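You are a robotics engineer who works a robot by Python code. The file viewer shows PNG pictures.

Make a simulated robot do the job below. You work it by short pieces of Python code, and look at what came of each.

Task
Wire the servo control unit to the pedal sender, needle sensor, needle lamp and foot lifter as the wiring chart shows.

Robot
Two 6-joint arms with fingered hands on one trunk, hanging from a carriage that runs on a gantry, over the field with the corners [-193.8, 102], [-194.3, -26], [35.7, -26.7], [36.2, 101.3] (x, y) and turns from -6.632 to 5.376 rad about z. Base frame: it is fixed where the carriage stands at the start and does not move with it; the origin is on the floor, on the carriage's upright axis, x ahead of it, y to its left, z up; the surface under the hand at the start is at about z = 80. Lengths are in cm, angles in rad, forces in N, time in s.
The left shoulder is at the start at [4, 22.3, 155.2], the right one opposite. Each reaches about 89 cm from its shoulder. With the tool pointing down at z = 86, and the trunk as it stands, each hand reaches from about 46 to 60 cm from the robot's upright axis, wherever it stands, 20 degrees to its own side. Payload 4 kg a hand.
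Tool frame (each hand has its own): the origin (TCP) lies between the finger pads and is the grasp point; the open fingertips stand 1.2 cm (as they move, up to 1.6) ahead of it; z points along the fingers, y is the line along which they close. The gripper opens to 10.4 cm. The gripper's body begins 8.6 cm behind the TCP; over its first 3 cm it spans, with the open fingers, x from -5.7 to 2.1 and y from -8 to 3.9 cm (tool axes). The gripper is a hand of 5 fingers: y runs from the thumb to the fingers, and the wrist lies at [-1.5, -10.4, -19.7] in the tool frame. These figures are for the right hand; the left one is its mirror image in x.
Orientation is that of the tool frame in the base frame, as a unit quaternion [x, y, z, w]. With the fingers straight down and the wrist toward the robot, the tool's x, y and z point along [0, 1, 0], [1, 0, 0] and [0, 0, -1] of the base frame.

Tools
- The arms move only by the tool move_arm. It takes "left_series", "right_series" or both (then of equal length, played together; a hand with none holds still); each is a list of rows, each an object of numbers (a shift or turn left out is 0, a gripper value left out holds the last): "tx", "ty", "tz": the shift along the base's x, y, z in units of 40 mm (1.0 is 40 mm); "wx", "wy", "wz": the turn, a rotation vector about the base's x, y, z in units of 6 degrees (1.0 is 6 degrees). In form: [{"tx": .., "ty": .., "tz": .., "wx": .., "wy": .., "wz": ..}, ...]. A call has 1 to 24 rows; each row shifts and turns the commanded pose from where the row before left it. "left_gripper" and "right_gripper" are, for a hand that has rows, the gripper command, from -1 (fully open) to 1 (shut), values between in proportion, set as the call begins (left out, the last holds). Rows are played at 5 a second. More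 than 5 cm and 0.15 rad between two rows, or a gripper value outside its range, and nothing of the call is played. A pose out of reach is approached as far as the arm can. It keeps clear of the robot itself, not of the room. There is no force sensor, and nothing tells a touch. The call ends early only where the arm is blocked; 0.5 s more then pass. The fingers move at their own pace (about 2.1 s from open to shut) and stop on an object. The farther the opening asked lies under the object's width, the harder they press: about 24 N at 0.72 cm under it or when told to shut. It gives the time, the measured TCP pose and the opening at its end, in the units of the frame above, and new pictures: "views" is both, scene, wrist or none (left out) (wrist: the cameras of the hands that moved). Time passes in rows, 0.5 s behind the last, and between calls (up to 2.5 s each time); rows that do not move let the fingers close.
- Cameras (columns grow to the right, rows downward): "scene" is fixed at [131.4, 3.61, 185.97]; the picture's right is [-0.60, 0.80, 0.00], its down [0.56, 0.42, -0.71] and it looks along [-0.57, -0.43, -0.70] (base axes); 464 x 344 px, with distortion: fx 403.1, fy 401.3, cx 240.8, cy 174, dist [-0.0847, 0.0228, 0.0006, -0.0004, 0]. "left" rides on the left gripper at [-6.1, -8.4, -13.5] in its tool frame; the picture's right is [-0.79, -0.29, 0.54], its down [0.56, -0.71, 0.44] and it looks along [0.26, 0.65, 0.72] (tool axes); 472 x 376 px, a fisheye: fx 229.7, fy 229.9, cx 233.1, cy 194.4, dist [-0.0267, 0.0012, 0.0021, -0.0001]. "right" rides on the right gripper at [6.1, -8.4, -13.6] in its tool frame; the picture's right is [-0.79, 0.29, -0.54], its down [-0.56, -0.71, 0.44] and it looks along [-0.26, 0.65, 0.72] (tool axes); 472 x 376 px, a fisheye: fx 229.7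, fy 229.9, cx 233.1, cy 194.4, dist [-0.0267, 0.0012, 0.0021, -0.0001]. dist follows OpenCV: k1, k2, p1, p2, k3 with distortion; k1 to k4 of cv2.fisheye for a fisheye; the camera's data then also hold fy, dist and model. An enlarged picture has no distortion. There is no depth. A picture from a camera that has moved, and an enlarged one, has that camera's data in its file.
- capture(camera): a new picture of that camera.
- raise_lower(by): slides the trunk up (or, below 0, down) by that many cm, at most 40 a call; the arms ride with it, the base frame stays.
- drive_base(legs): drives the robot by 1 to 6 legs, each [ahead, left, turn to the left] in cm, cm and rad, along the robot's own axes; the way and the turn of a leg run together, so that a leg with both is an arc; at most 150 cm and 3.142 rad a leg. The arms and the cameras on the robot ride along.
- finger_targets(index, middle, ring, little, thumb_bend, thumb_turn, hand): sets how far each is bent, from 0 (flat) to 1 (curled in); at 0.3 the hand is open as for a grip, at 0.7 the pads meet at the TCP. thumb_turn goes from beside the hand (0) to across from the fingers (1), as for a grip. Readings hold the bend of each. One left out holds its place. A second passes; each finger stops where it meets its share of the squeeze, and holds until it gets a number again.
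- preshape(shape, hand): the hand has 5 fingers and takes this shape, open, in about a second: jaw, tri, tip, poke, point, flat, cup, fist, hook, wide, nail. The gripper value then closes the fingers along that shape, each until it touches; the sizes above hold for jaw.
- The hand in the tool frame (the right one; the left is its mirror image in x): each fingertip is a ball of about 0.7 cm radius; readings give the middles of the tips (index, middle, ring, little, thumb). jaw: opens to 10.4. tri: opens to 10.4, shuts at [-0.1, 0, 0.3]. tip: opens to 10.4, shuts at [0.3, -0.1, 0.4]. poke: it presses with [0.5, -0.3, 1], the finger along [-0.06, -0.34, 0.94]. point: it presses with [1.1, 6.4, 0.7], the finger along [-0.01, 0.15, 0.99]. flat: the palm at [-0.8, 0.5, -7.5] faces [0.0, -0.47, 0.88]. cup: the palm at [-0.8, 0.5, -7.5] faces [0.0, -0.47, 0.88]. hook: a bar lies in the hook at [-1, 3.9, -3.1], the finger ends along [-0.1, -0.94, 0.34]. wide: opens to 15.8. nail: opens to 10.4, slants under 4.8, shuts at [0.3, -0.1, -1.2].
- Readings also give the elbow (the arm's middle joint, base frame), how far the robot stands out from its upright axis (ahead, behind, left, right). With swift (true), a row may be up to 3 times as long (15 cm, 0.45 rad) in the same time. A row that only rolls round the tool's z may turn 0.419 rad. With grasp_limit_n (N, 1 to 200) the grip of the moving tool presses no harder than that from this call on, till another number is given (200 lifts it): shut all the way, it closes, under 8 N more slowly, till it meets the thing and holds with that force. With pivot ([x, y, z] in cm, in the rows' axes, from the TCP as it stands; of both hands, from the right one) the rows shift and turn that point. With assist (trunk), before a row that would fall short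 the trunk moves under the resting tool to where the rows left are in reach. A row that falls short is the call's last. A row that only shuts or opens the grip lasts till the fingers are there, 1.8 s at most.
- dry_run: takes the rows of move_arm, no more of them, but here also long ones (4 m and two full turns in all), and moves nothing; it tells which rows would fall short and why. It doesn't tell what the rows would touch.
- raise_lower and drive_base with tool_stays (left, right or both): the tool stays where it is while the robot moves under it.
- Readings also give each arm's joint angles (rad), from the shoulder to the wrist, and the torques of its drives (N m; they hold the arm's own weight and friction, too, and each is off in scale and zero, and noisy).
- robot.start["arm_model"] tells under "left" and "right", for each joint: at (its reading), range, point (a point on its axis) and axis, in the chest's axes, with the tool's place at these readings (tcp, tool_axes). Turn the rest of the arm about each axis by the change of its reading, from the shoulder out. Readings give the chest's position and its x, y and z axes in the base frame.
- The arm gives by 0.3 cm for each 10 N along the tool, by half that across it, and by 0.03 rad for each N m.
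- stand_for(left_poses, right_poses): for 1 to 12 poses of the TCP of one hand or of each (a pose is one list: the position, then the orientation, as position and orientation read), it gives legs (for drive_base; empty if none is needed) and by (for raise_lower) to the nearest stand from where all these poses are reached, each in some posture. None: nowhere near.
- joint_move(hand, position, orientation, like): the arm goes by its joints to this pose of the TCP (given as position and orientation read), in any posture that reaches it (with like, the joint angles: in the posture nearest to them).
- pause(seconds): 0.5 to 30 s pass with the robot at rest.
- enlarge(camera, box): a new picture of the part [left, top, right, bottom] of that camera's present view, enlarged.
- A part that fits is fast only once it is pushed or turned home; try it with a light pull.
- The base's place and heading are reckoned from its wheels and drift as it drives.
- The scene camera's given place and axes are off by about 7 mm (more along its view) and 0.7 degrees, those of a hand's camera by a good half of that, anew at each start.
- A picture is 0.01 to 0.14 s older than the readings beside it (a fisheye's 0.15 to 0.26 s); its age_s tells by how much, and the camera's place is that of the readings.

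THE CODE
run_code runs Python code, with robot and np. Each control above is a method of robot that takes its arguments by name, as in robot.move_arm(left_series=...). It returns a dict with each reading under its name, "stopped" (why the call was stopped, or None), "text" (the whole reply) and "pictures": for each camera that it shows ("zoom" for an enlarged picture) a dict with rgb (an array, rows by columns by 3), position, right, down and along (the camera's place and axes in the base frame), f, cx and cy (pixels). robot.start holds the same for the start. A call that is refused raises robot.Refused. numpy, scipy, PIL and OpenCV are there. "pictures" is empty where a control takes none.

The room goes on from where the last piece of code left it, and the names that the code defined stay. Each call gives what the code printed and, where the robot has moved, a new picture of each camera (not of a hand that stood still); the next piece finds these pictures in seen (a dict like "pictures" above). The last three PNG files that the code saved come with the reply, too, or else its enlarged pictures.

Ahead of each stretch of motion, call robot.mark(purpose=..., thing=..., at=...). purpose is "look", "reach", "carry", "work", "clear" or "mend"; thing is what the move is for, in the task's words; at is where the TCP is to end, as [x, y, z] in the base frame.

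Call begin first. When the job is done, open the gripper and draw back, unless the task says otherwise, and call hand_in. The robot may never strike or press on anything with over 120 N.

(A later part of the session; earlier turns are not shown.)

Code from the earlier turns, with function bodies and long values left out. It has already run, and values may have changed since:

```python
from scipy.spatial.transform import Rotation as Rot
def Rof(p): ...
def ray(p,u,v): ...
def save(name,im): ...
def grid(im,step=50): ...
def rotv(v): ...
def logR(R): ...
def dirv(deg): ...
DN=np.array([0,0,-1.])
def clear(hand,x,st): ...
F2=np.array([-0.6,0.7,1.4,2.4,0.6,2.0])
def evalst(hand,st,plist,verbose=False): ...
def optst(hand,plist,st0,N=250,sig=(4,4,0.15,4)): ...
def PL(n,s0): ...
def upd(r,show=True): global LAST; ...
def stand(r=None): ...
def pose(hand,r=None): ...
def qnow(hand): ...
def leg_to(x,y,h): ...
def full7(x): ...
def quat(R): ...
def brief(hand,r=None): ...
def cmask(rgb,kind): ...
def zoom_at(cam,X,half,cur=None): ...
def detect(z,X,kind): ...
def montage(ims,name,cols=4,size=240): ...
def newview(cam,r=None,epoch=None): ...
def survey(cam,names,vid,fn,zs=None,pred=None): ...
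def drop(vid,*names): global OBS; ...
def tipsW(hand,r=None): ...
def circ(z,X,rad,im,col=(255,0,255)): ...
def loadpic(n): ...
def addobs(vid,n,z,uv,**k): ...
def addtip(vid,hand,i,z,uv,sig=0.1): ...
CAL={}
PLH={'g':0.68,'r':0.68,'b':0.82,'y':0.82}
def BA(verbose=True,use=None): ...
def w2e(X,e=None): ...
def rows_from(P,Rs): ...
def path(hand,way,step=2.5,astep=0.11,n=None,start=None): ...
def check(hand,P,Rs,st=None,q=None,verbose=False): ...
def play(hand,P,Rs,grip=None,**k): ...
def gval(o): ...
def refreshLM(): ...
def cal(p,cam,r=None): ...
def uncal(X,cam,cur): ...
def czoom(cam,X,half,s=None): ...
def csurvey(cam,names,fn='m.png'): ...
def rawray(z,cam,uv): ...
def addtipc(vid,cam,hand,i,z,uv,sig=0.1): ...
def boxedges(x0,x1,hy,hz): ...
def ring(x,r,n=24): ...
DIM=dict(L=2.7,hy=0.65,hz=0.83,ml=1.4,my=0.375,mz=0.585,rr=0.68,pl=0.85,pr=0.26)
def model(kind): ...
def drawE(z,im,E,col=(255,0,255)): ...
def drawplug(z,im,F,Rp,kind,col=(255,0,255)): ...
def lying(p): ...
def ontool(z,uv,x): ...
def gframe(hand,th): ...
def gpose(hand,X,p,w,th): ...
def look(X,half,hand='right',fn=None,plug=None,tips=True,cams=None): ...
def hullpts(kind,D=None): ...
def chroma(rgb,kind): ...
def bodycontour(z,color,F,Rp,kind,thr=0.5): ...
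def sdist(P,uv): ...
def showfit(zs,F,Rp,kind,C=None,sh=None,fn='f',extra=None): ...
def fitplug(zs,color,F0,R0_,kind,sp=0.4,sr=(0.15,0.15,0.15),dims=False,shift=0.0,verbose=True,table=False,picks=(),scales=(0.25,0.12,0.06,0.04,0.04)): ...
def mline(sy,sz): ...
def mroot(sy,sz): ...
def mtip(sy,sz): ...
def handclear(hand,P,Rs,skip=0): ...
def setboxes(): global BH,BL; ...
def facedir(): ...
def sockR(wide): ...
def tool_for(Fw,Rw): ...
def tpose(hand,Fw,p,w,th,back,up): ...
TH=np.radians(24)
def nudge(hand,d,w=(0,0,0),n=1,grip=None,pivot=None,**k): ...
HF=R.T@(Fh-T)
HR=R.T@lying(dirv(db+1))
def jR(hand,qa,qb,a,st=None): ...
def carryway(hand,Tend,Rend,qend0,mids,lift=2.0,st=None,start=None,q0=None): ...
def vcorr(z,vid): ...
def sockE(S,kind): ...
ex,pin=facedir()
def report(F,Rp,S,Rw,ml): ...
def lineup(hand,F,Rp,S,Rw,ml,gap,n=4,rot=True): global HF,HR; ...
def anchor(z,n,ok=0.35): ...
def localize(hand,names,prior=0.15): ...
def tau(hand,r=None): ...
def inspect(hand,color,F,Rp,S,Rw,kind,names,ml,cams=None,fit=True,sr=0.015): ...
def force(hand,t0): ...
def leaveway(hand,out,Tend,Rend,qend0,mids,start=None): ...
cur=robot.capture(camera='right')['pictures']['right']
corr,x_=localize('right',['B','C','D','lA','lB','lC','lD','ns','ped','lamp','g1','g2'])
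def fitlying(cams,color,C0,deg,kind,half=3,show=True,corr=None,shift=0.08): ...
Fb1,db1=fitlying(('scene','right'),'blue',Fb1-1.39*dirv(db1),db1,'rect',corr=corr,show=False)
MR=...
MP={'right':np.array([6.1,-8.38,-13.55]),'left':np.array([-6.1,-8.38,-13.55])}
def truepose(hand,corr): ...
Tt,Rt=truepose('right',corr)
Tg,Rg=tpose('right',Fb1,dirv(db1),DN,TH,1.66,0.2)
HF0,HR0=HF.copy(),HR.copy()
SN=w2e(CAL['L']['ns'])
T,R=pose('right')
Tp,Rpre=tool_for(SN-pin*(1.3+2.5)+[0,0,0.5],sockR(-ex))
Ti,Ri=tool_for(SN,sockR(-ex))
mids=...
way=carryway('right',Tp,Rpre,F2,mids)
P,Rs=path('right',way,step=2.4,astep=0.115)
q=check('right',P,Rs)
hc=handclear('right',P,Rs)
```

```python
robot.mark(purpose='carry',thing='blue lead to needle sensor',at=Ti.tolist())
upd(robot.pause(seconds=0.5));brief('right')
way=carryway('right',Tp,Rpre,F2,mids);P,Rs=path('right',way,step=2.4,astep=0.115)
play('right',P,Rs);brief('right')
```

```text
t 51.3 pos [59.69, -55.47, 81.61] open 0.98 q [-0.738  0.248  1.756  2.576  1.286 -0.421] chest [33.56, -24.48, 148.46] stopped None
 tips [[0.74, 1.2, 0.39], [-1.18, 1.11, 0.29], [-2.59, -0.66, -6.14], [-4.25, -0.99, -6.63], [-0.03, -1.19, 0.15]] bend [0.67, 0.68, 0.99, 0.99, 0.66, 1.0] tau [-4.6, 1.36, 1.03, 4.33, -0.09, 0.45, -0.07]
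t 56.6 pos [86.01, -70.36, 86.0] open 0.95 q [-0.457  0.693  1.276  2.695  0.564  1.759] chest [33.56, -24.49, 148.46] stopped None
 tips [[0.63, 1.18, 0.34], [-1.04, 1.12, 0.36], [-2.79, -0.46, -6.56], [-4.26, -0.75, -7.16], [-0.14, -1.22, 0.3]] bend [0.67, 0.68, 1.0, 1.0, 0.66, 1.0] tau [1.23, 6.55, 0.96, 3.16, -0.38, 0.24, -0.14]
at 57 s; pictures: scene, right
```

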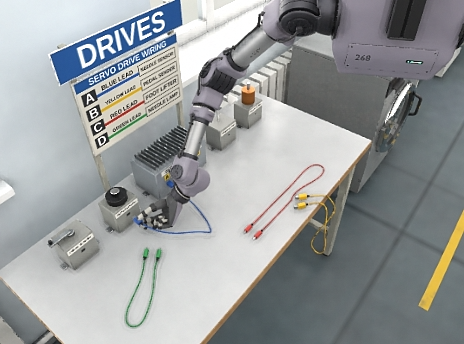

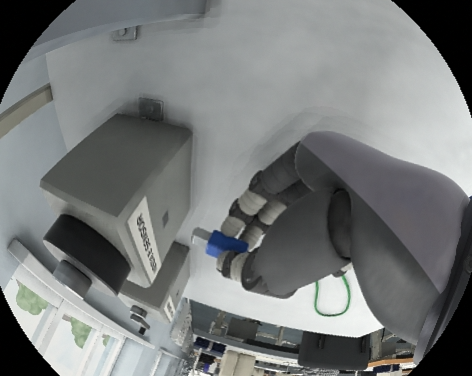

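```python
refreshLM();v6=csurvey('right',['ns','ped']);BA(1);print(CAL['V'][v6])
ex,pin=facedir();SN=w2e(CAL['L']['ns']);T,R=pose('right');F0=T+R@HF;R0_=R@HR
zs=[czoom('scene',F0+0.6*pin,3.2,2),vcorr(czoom('right',F0+0.6*pin,3.4,2),v6)]
F,Rp,C,sh,D=fitplug(zs,'blue',F0,R0_,'rect',shift=0.01,sr=(0.03,0.03,0.03),scales=(0.3,0.15,0.1,0.06,0.04,0.04));report(F,Rp,SN,sockR(-ex),1.3)
showfit(zs,F,Rp,'rect',extra=sockE(SN,'rect'))
```

```text
cost 48.5 worst [(3, 'tip4', 0.218), (0, 'tip0', 0.163), (1, 'tip4', 0.139), (0, 'g1', 0.118), (0, 'g2', 0.115), (1, 'tip0', 0.083), (0, 'tip0', 0.081), (0, 'tip4', 0.08)]
scene [-0.132 -0.254 -0.616] [-0.056  0.576  0.265] sd [0.37  0.42  0.359] [0.133 0.106 0.188]
right [-0.152  0.799  0.805] [ 0.175  0.142 -0.316] sd [0.05  0.071 0.073] [0.108 0.082 0.138]
left [-0.  0. -0.] [-0. -0.  0.] sd [0.35 0.35 0.35] [0.344 0.344 0.344]
drift [0.082 0.04  0.001] sd [0.201 0.182 0.003]
table 80.17 +- 0.07 socket z 85.49
[ 0.075  0.007 -0.015  0.     0.009  0.001]
fit F [ 86.59  -72.177  86.01 ] axis [-0.059 -0.997 -0.053] wide [-0.998  0.059  0.008] drot [-0.4 -3.4 -2.9] sd [0.02 0.01 0.02] [1.3 0.6 0.7] shift [ 0.01  0.   -0.01  0.  ] inl [0.34, 0.41] 
tip-socket (ex,in,up) [ 0.04 -2.41  0.46] front [ 0.12 -3.7   0.53] turn needed deg (ex,in,up) [-3.   0.4  3.2]
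at 57 s; pictures: m.png, f0.png, f1.png
```

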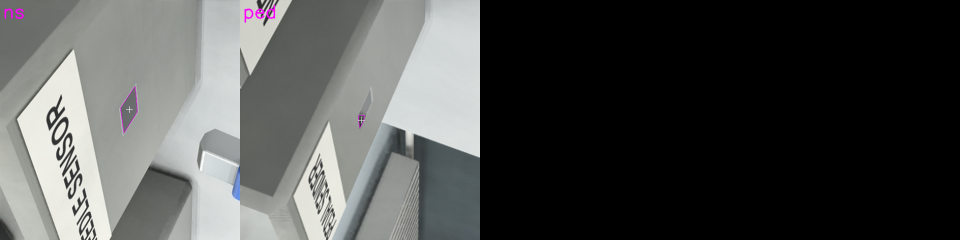

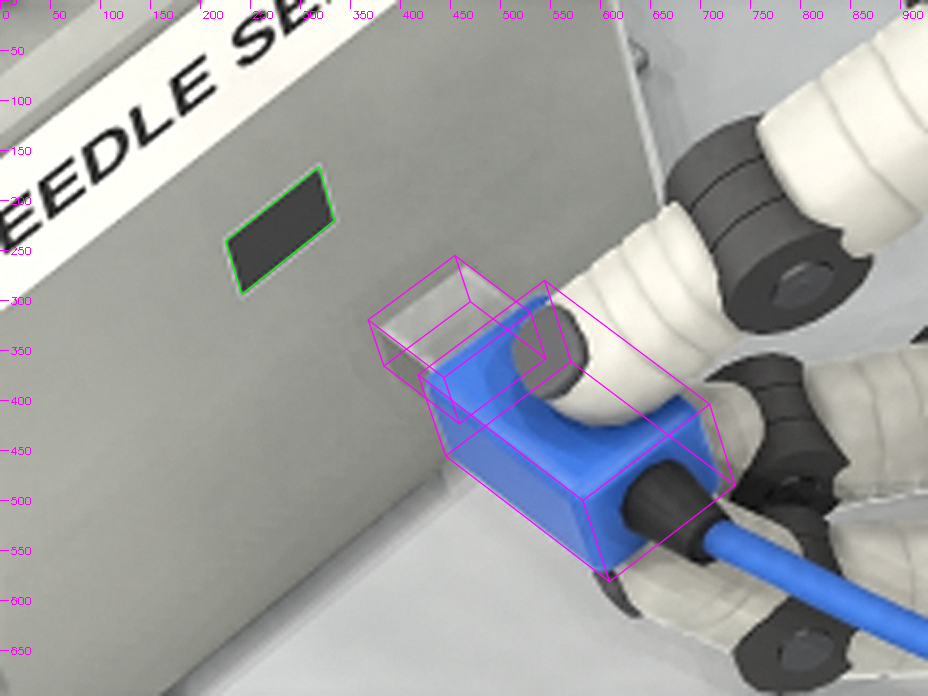

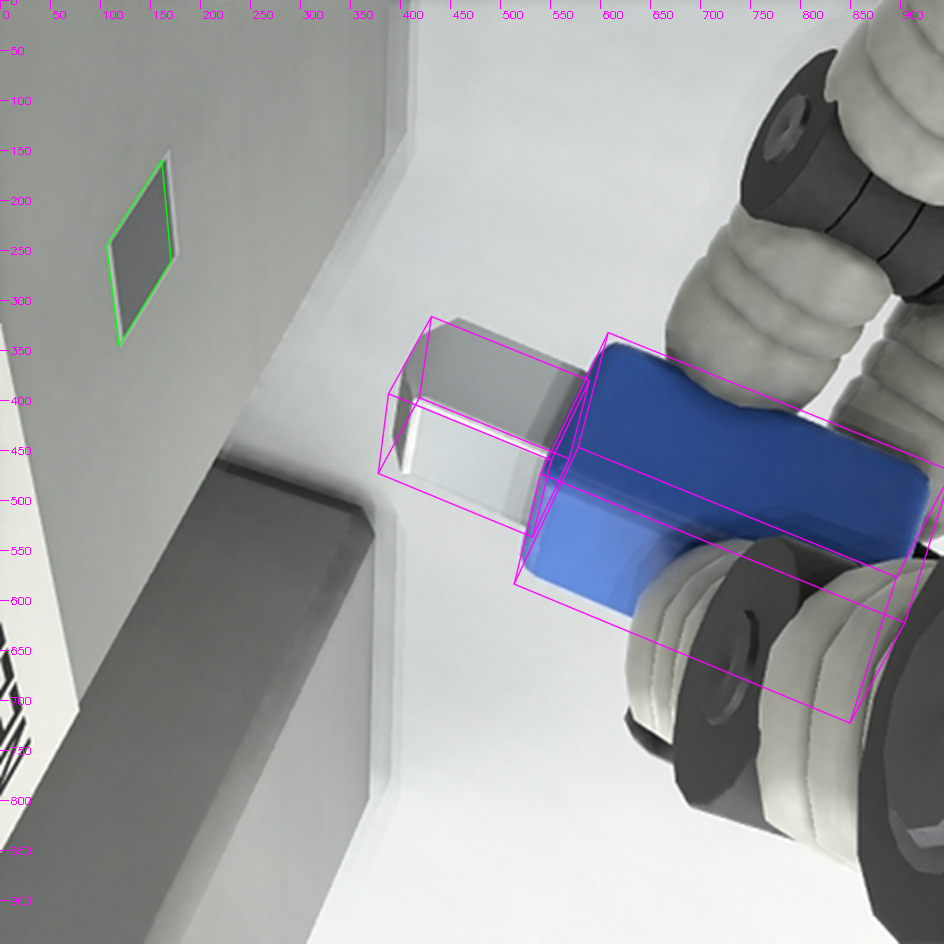

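```python
drop(v6,'ped');BA(1);print(CAL['V'][v6])
def retag(zs_old,zs_new): return zs_new
ex,pin=facedir();SN=w2e(CAL['L']['ns'])
zs=[czoom('scene',F0+0.6*pin,3.2,2),vcorr(czoom('right',F0+0.6*pin,3.4,2),v6)]
for j,z in enumerate(zs):
    im=z['rgb'].copy();drawE(z,im,sockE(SN,'rect'),(0,255,0));save('f%d.png'%j,grid(im))
```

```text
cost 32.9 worst [(3, 'tip4', 0.218), (1, 'tip4', 0.168), (0, 'tip0', 0.165), (0, 'g1', 0.106), (0, 'g2', 0.1), (0, 'tip4', 0.076), (1, 'tip0', 0.071), (4, 'g1', 0.055)]
scene [ 0.012 -0.219 -0.403] [-0.089  0.561  0.204] sd [0.373 0.42  0.361] [0.132 0.105 0.194]
right [-0.081  0.832  0.685] [ 0.428  0.118 -0.115] sd [0.06  0.072 0.075] [0.112 0.086 0.156]
left [-0. -0.  0.] [-0. -0.  0.] sd [0.35 0.35 0.35] [0.344 0.344 0.344]
drift [ 0.041 -0.064  0.   ] sd [0.198 0.186 0.003]
table 80.14 +- 0.07 socket z 85.42
[ 0.034  0.022  0.04  -0.    -0.     0.   ]
at 57 s; pictures: f0.png, f1.png
```

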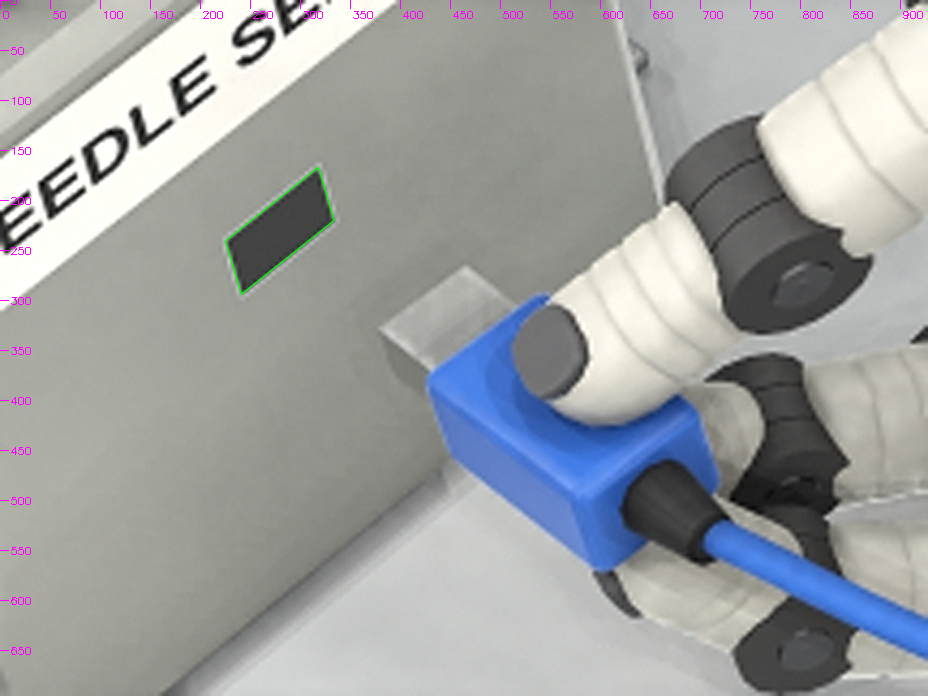

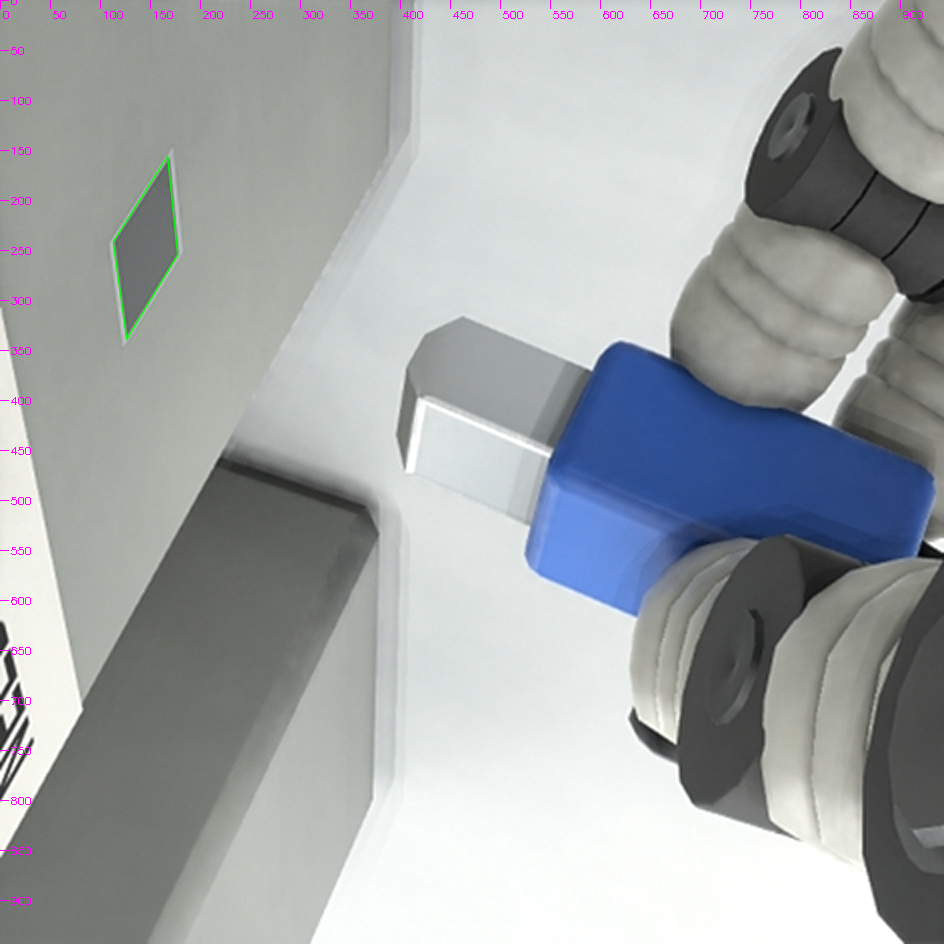

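```python
def rectpicks(hb,ht,hf,sn,sf,sb):
    out=[]
    for j,pts,e in((1,hb,(-1,1)),(1,ht,(1,1)),(1,hf,(1,-1)),(0,sn,(1,-1)),(0,sf,(1,1)),(0,sb,(-1,-1))):out+=[(j,p,*mline(*e)) for p in pts]
    return out
picks=rectpicks([(468,318),(590,371)],[(425,398),(550,452)],[(412,473),(528,525)],[(384,331),(430,370)],[(468,266),(514,304)],[(400,378),(428,400)])
F,Rp,C,sh,D=fitplug(zs,'blue',F,Rp,'rect',shift=0.01,picks=picks,sr=(0.07,)*3,scales=(0.15,0.1,0.06,0.04,0.04));report(F,Rp,SN,sockR(-ex),1.3)
showfit(zs,F,Rp,'rect',extra=sockE(SN,'rect'))
Tn,Rn=pose('right');w=logR(sockR(-ex)@Rp.T);Ti=SN+rotv(w)@(Tn-F);check('right',[Tn,Ti,Ti+1.3*pin],[Rn,rotv(w)@Rn,rotv(w)@Rn]);print(handclear('right',[Ti],[rotv(w)@Rn]))
```

```text
fit F [ 86.645 -72.201  85.943] axis [-0.07  -0.995 -0.072] wide [-0.997  0.069  0.017] drot [-0.5 -0.6 -1.1] sd [0.01 0.01 0.01] [0.6 0.3 0.3] shift [ 0.  0. -0.  0.] inl [0.37, 0.46] 
tip-socket (ex,in,up) [ 0.03 -2.44  0.43] front [ 0.12 -3.73  0.52] turn needed deg (ex,in,up) [-4.2  0.8  3.8]
rows 2 margin 0.18 sv 4.2 clear 3.7 ctl max dq 0.21 end q [-0.44   0.693  1.108  2.455  0.427  1.911]
[(0.4, 'ctl', 11)]
at 57 s; pictures: f0.png, f1.png
```

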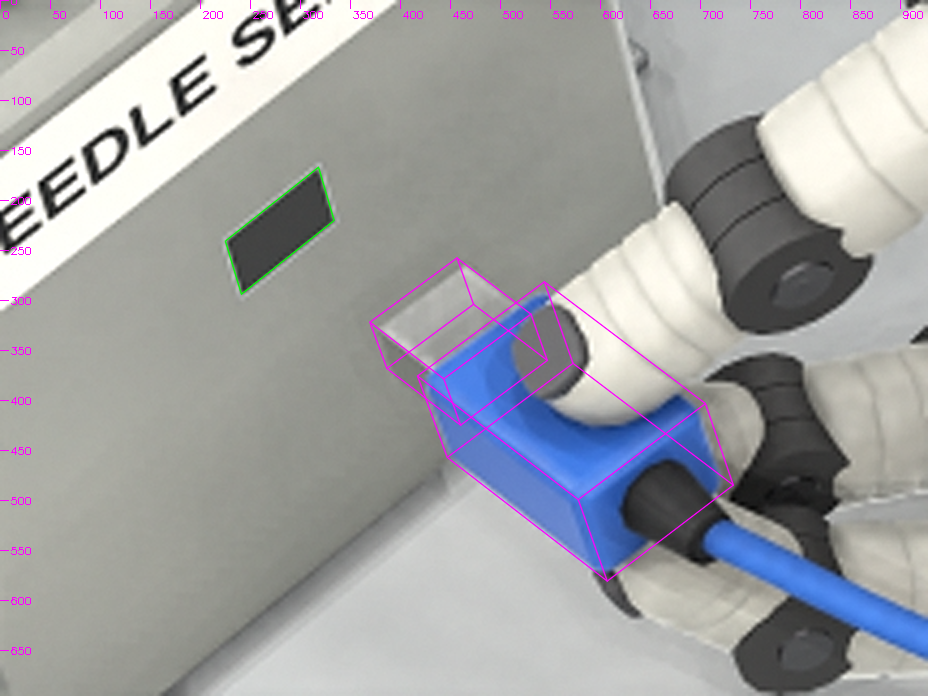

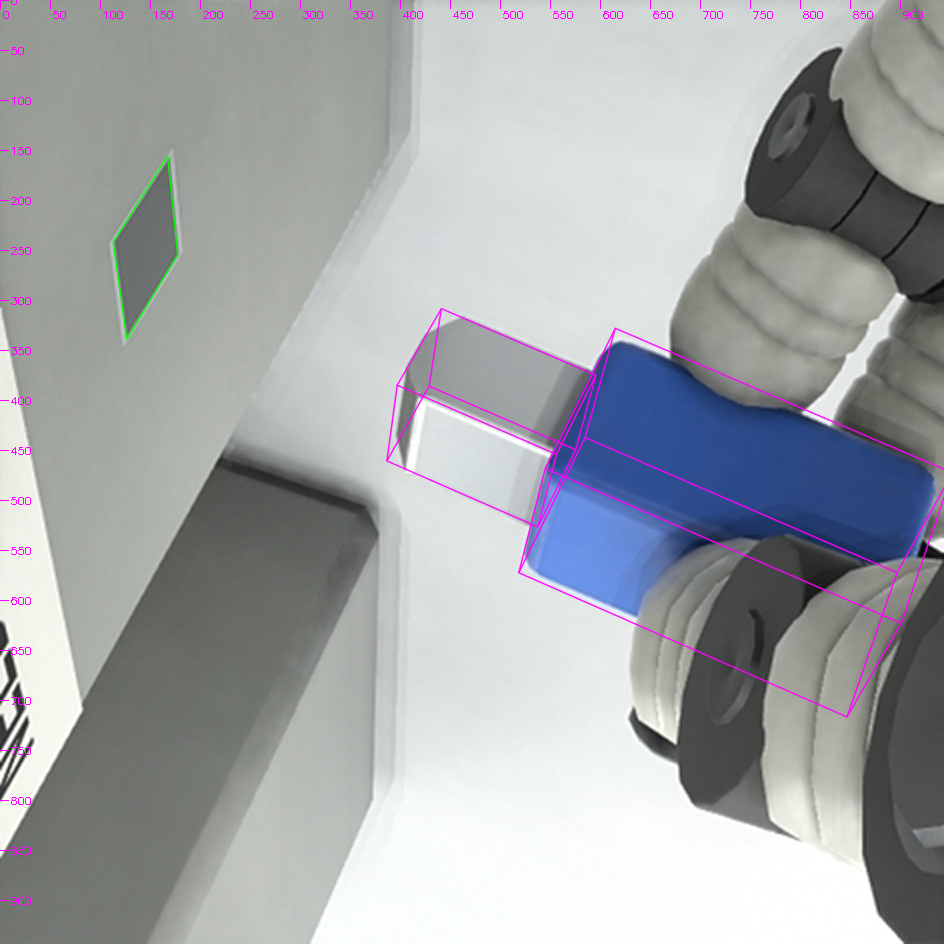

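```python
Rw=rotv([0,0,np.radians(-0.8)])@sockR(-ex)
F,Rp=lineup('right',F,Rp,SN,Rw,1.3,0.35,n=5);brief('right');print(HF,HR)
```

```text
t 58.1 pos [85.92, -72.33, 85.29] open 1.02 q [-0.435  0.667  1.183  2.527  0.511  1.81 ] chest [33.56, -24.47, 148.46] stopped None
 tips [[0.63, 1.18, 0.34], [-1.03, 0.9, 0.33], [-2.79, -0.46, -6.56], [-4.26, -0.75, -7.16], [-0.03, -1.29, 0.36]] bend [0.67, 0.68, 1.0, 1.0, 0.66, 1.0] tau [1.53, 7.08, 0.91, 2.54, -0.5, 0.24, -0.06]
[ 1.367 -0.035  1.387] [[ 0.923  0.057  0.381]
 [ 0.045 -0.998  0.039]
 [ 0.383 -0.019 -0.924]]
at 58 s; pictures: scene, right
```

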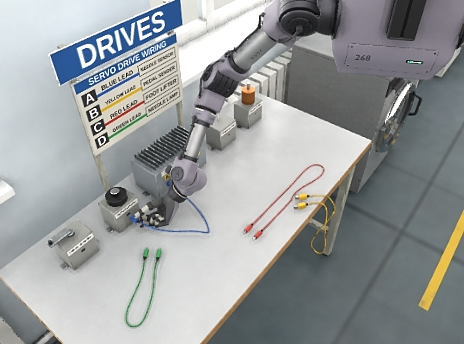

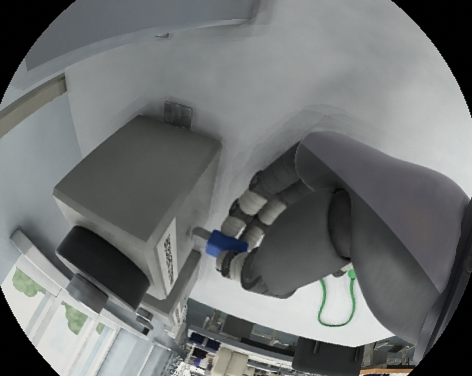

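```python
F,Rp,zs=inspect('right','blue',F,Rp,SN,sockR(-ex),'rect',['ns'],1.3)
```

```text
localize [ 0.06 -0.4   0.25] [-0.01 -0.    0.  ] {'ns': 0.01}
fit F [ 86.627 -74.699  85.456] axis [ 0.01  -1.     0.024] wide [-1.   -0.01 -0.01] drot [0.6 1.6 1.4] sd [0.02 0.01 0.02] [0.8 0.6 0.7] shift [ 0.02  0.02 -0.03  0.  ] inl [0.22, 0.25] 
tip-socket (ex,in,up) [0.13 0.07 0.07] front [ 0.11 -1.23  0.04] turn needed deg (ex,in,up) [ 1.4 -0.6 -0.8]
at 58 s; pictures: m.png, g0.png, g1.png
```

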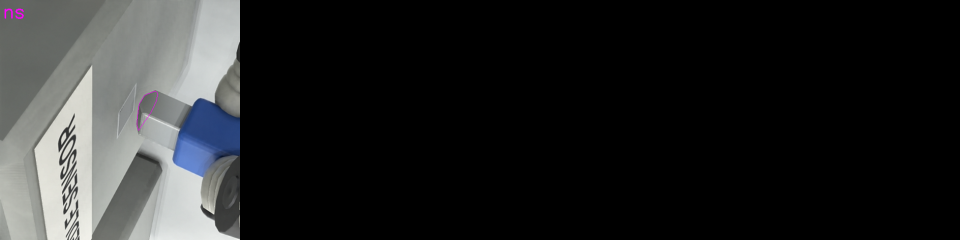

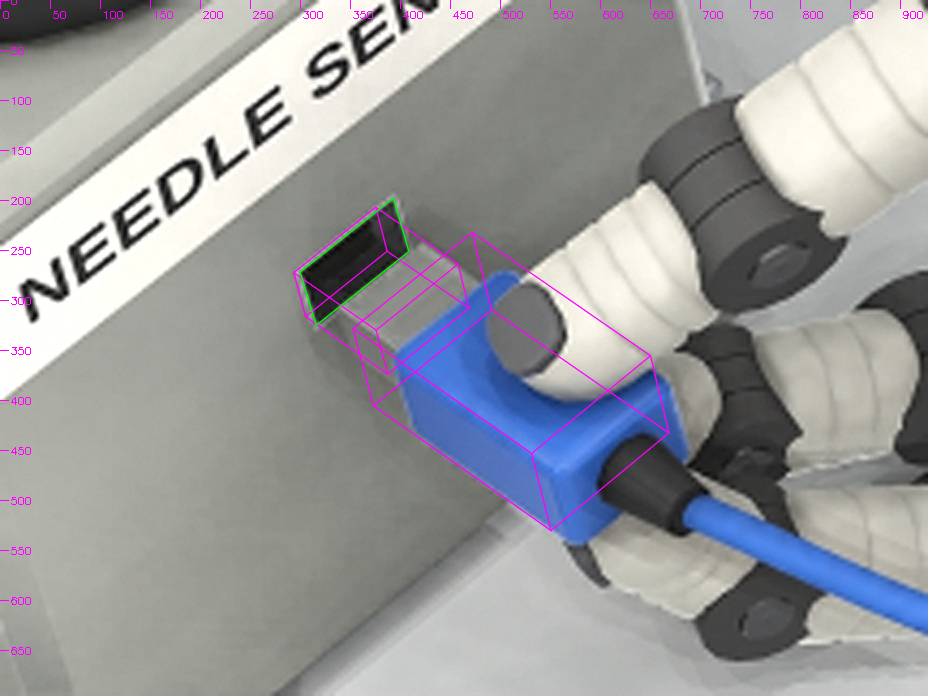

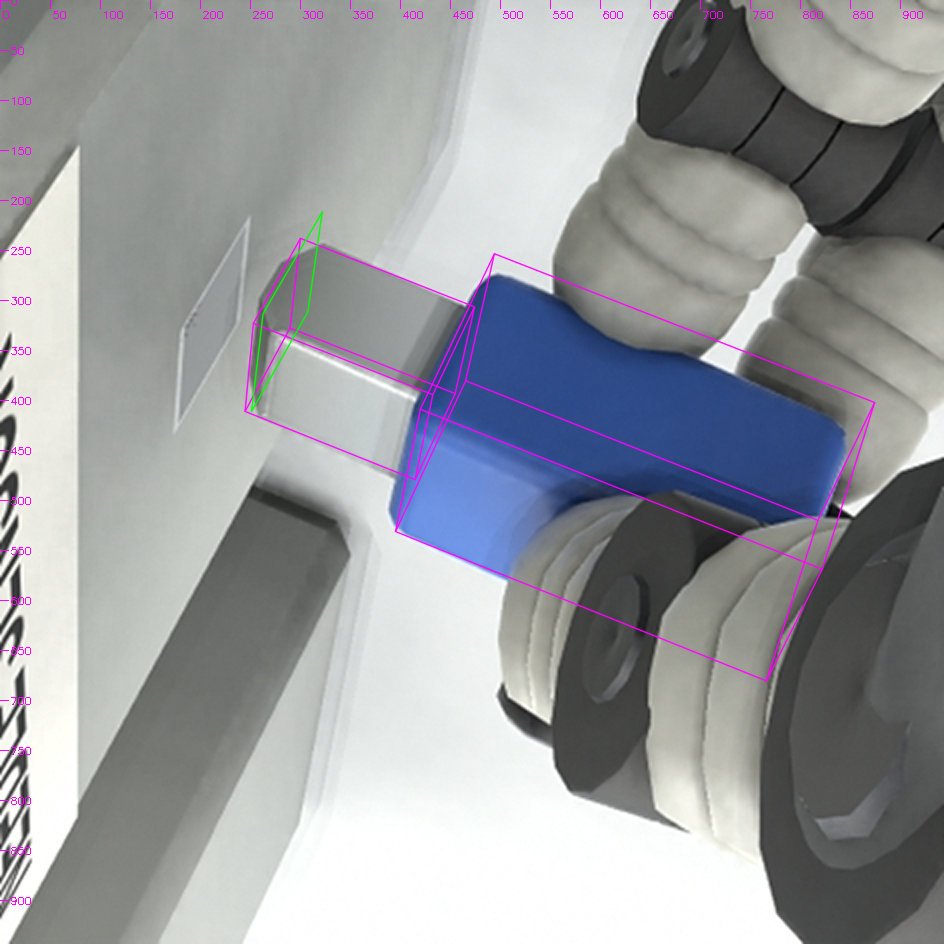

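```python
def reanchor(z,S,uv):
    o,d=ray(z,*uv);q=dict(z);q['position']=z['position']+((S-o)-d*((S-o)@d));return q
zs[1]=reanchor(zs[1],SN,np.mean([(249,216),(241,312),(175,432),(181,331)],0))
picks=rectpicks([(326,246),(468,304)],[(275,333),(415,396)],[(268,419),(392,470)],[(343,303),(395,346)],[(428,246),(480,285)],[])
F,Rp,C,sh,D=fitplug(zs,'blue',SN-1.7*pin,Rw,'rect',shift=0.01,picks=picks,sr=(0.02,)*3,scales=(0.15,0.1,0.06,0.04,0.04));report(F,Rp,SN,sockR(-ex),1.3)
showfit(zs,F,Rp,'rect',extra=sockE(SN,'rect'))
```

```text
fit F [ 86.539 -74.31   85.233] axis [-0.015 -1.    -0.009] wide [-1.     0.015  0.008] drot [-0.4  0.2 -0.5] sd [0.01 0.01 0.01] [0.5 0.3 0.3] shift [ 0.  0. -0.  0.] inl [0.33, 0.36] 
tip-socket (ex,in,up) [ 0.   -0.32 -0.2 ] front [ 0.02 -1.62 -0.19] turn needed deg (ex,in,up) [-0.5  0.4  0.6]
at 58 s; pictures: f0.png, f1.png
```

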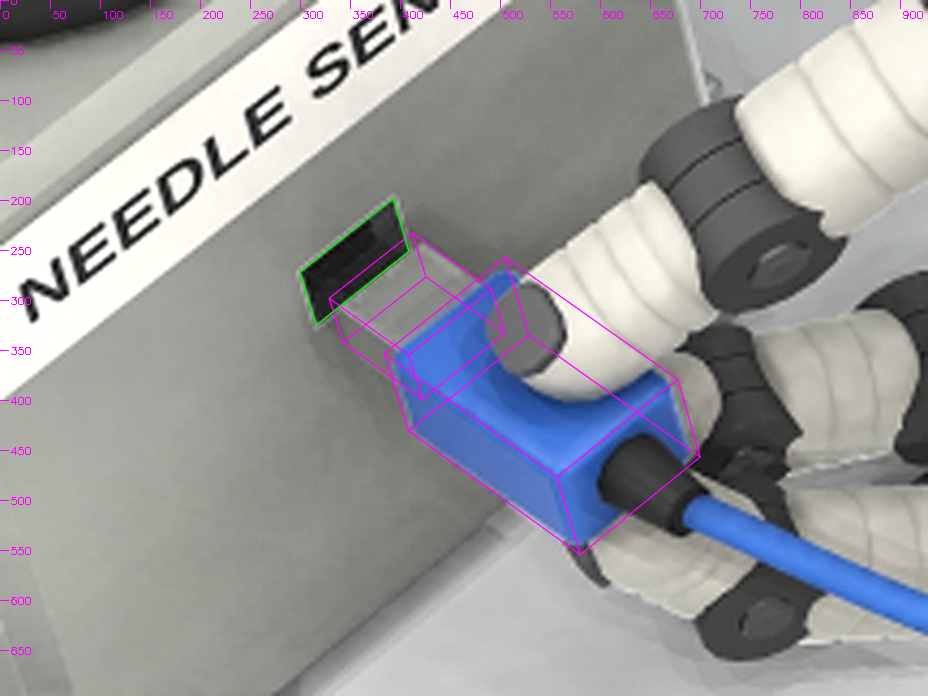

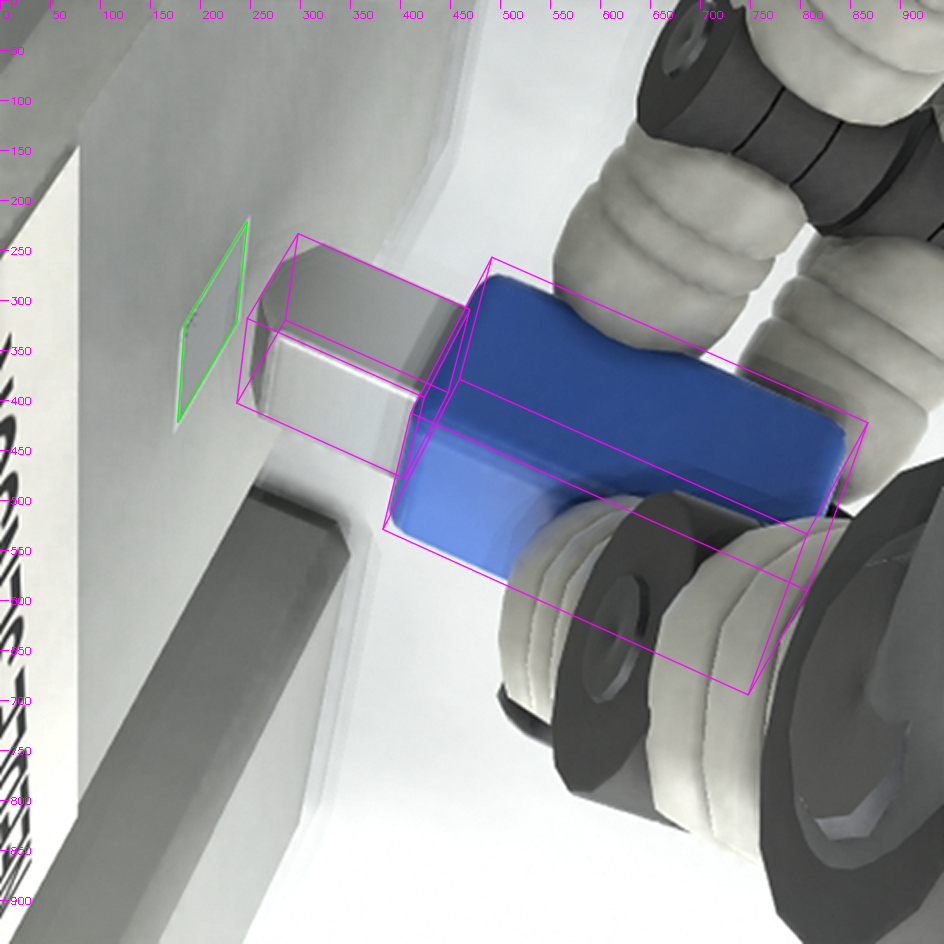

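```python
def rowsof(ds): return [dict(tx=float(d[0])/4,ty=float(d[1])/4,tz=float(d[2])/4) for d in ds]
def shifts(hand,ds): return upd(robot.move_arm(**{hand+'_series':rowsof(ds)}))
UP=np.array([0,0,1.])
tau0=tau('right');T0=pose('right')[0]
robot.mark(purpose='work',thing='blue plug into needle sensor',at=(T0+1.62*pin+0.2*UP).tolist())
shifts('right',[0.19*UP+0.1*pin]+[0.25*pin]*4);f=force('right',tau0);print(pose('right')[0]-T0)
if f[1]<6.5:
    shifts('right',[0.33*pin-0.015*UP]*6);f=force('right',tau0);print(pose('right')[0]-T0)
brief('right')
zs=[czoom('scene',SN-1.5*pin,2.6,2),czoom('right',SN-1.0*pin,3.0,2)]
showfit(zs,SN,sockR(-ex),'rect',fn='g')
```

```text
force by the hand (ex,in,up) N [-4.2  2.2  6.7]
[-0.08 -0.84  0.3 ]
force by the hand (ex,in,up) N [-7.2 12.  10. ]
[-0.05 -2.07 -0.01]
t 61.1 pos [85.87, -74.4, 85.28] open 0.9 q [-0.443  0.693  1.138  2.487  0.457  1.892] chest [33.5, -24.26, 148.28] stopped None
 tips [[0.58, 0.97, 0.34], [-1.03, 0.9, 0.33], [-2.79, -0.46, -6.56], [-4.26, -0.75, -7.16], [-0.24, -1.21, 0.36]] bend [0.69, 0.69, 1.0, 1.0, 0.65, 1.0] tau [-3.99, 11.87, 0.95, -3.31, -0.88, 5.18, 0.34]
at 61 s; pictures: scene, right, left, g0.png, g1.png
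```

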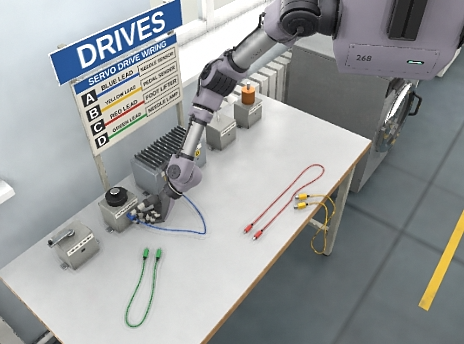

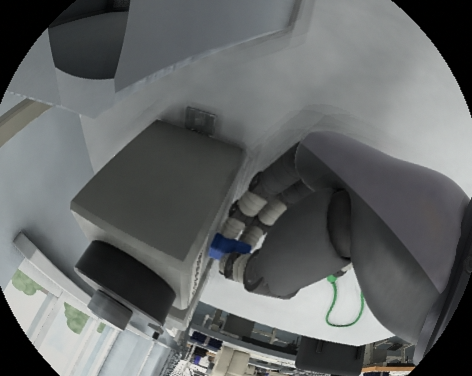

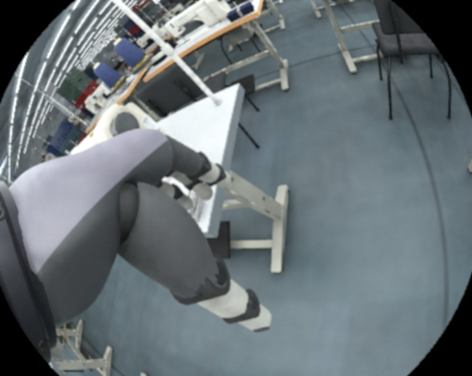

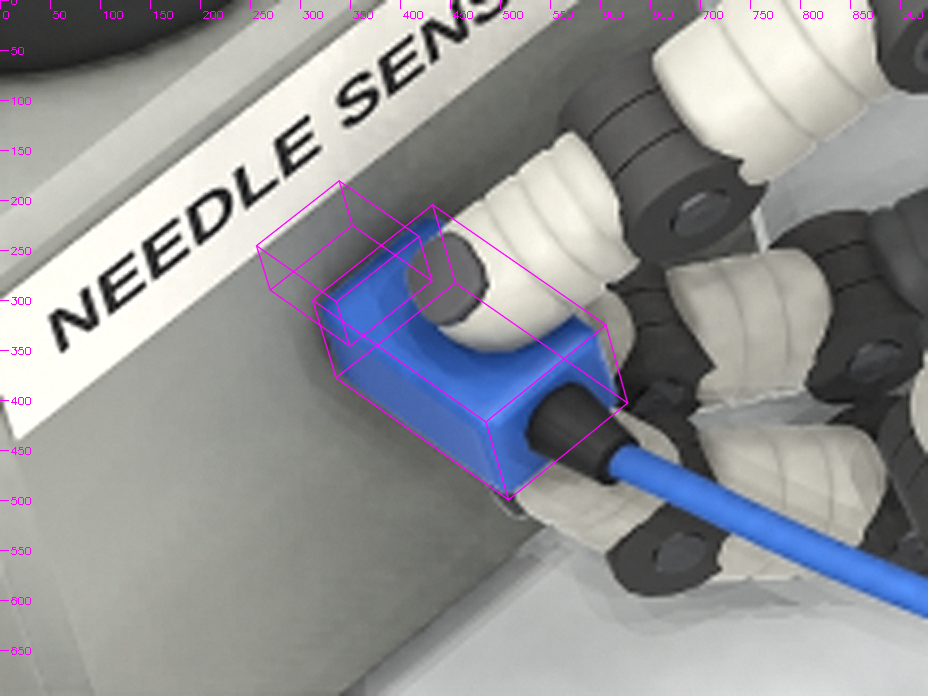

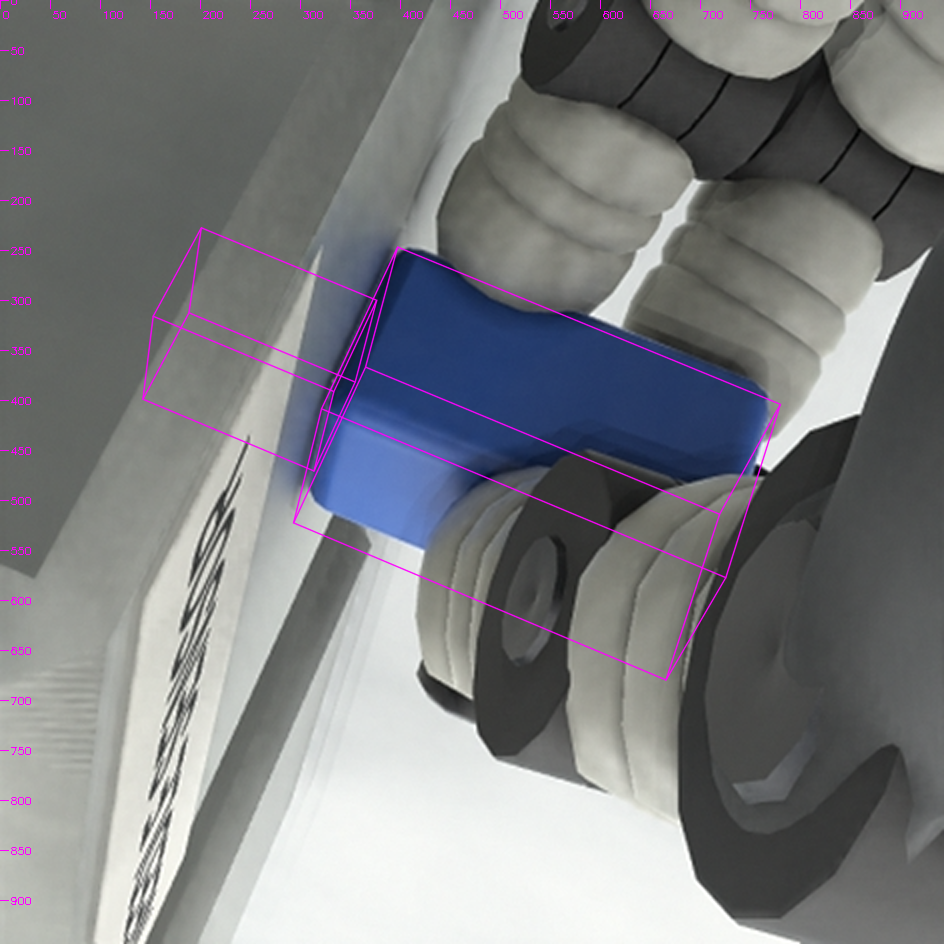

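```python
shifts('right',[-0.36*pin+0.01*UP]*5);f=force('right',tau0);print(pose('right')[0]-T0);brief('right')
zs=[czoom('scene',SN-1.5*pin,2.6,2),czoom('right',SN-1.0*pin,3.0,2)]
showfit(zs,SN,sockR(-ex),'rect',fn='g')
c2=czoom('scene',[82,-62,82],22,2);save('c2.png',grid(c2['rgb']))
```

```text
force by the hand (ex,in,up) N [-0.9 -3.8  3.2]
[-0.16 -1.75  0.29]
t 62.4 pos [85.76, -74.08, 85.58] open 0.89 q [-0.442  0.686  1.161  2.517  0.492  1.848] chest [33.5, -24.7, 148.32] stopped None
 tips [[0.57, 1.22, 0.36], [-1.03, 0.9, 0.33], [-2.79, -0.46, -6.56], [-4.26, -0.75, -7.16], [-0.16, -1.13, 0.19]] bend [0.67, 0.68, 1.0, 1.0, 0.66, 1.0] tau [2.66, 6.9, 0.98, 4.42, -0.49, -0.52, -0.31]
at 62 s; pictures: scene, right, left, g0.png, g1.png, c2.png
```

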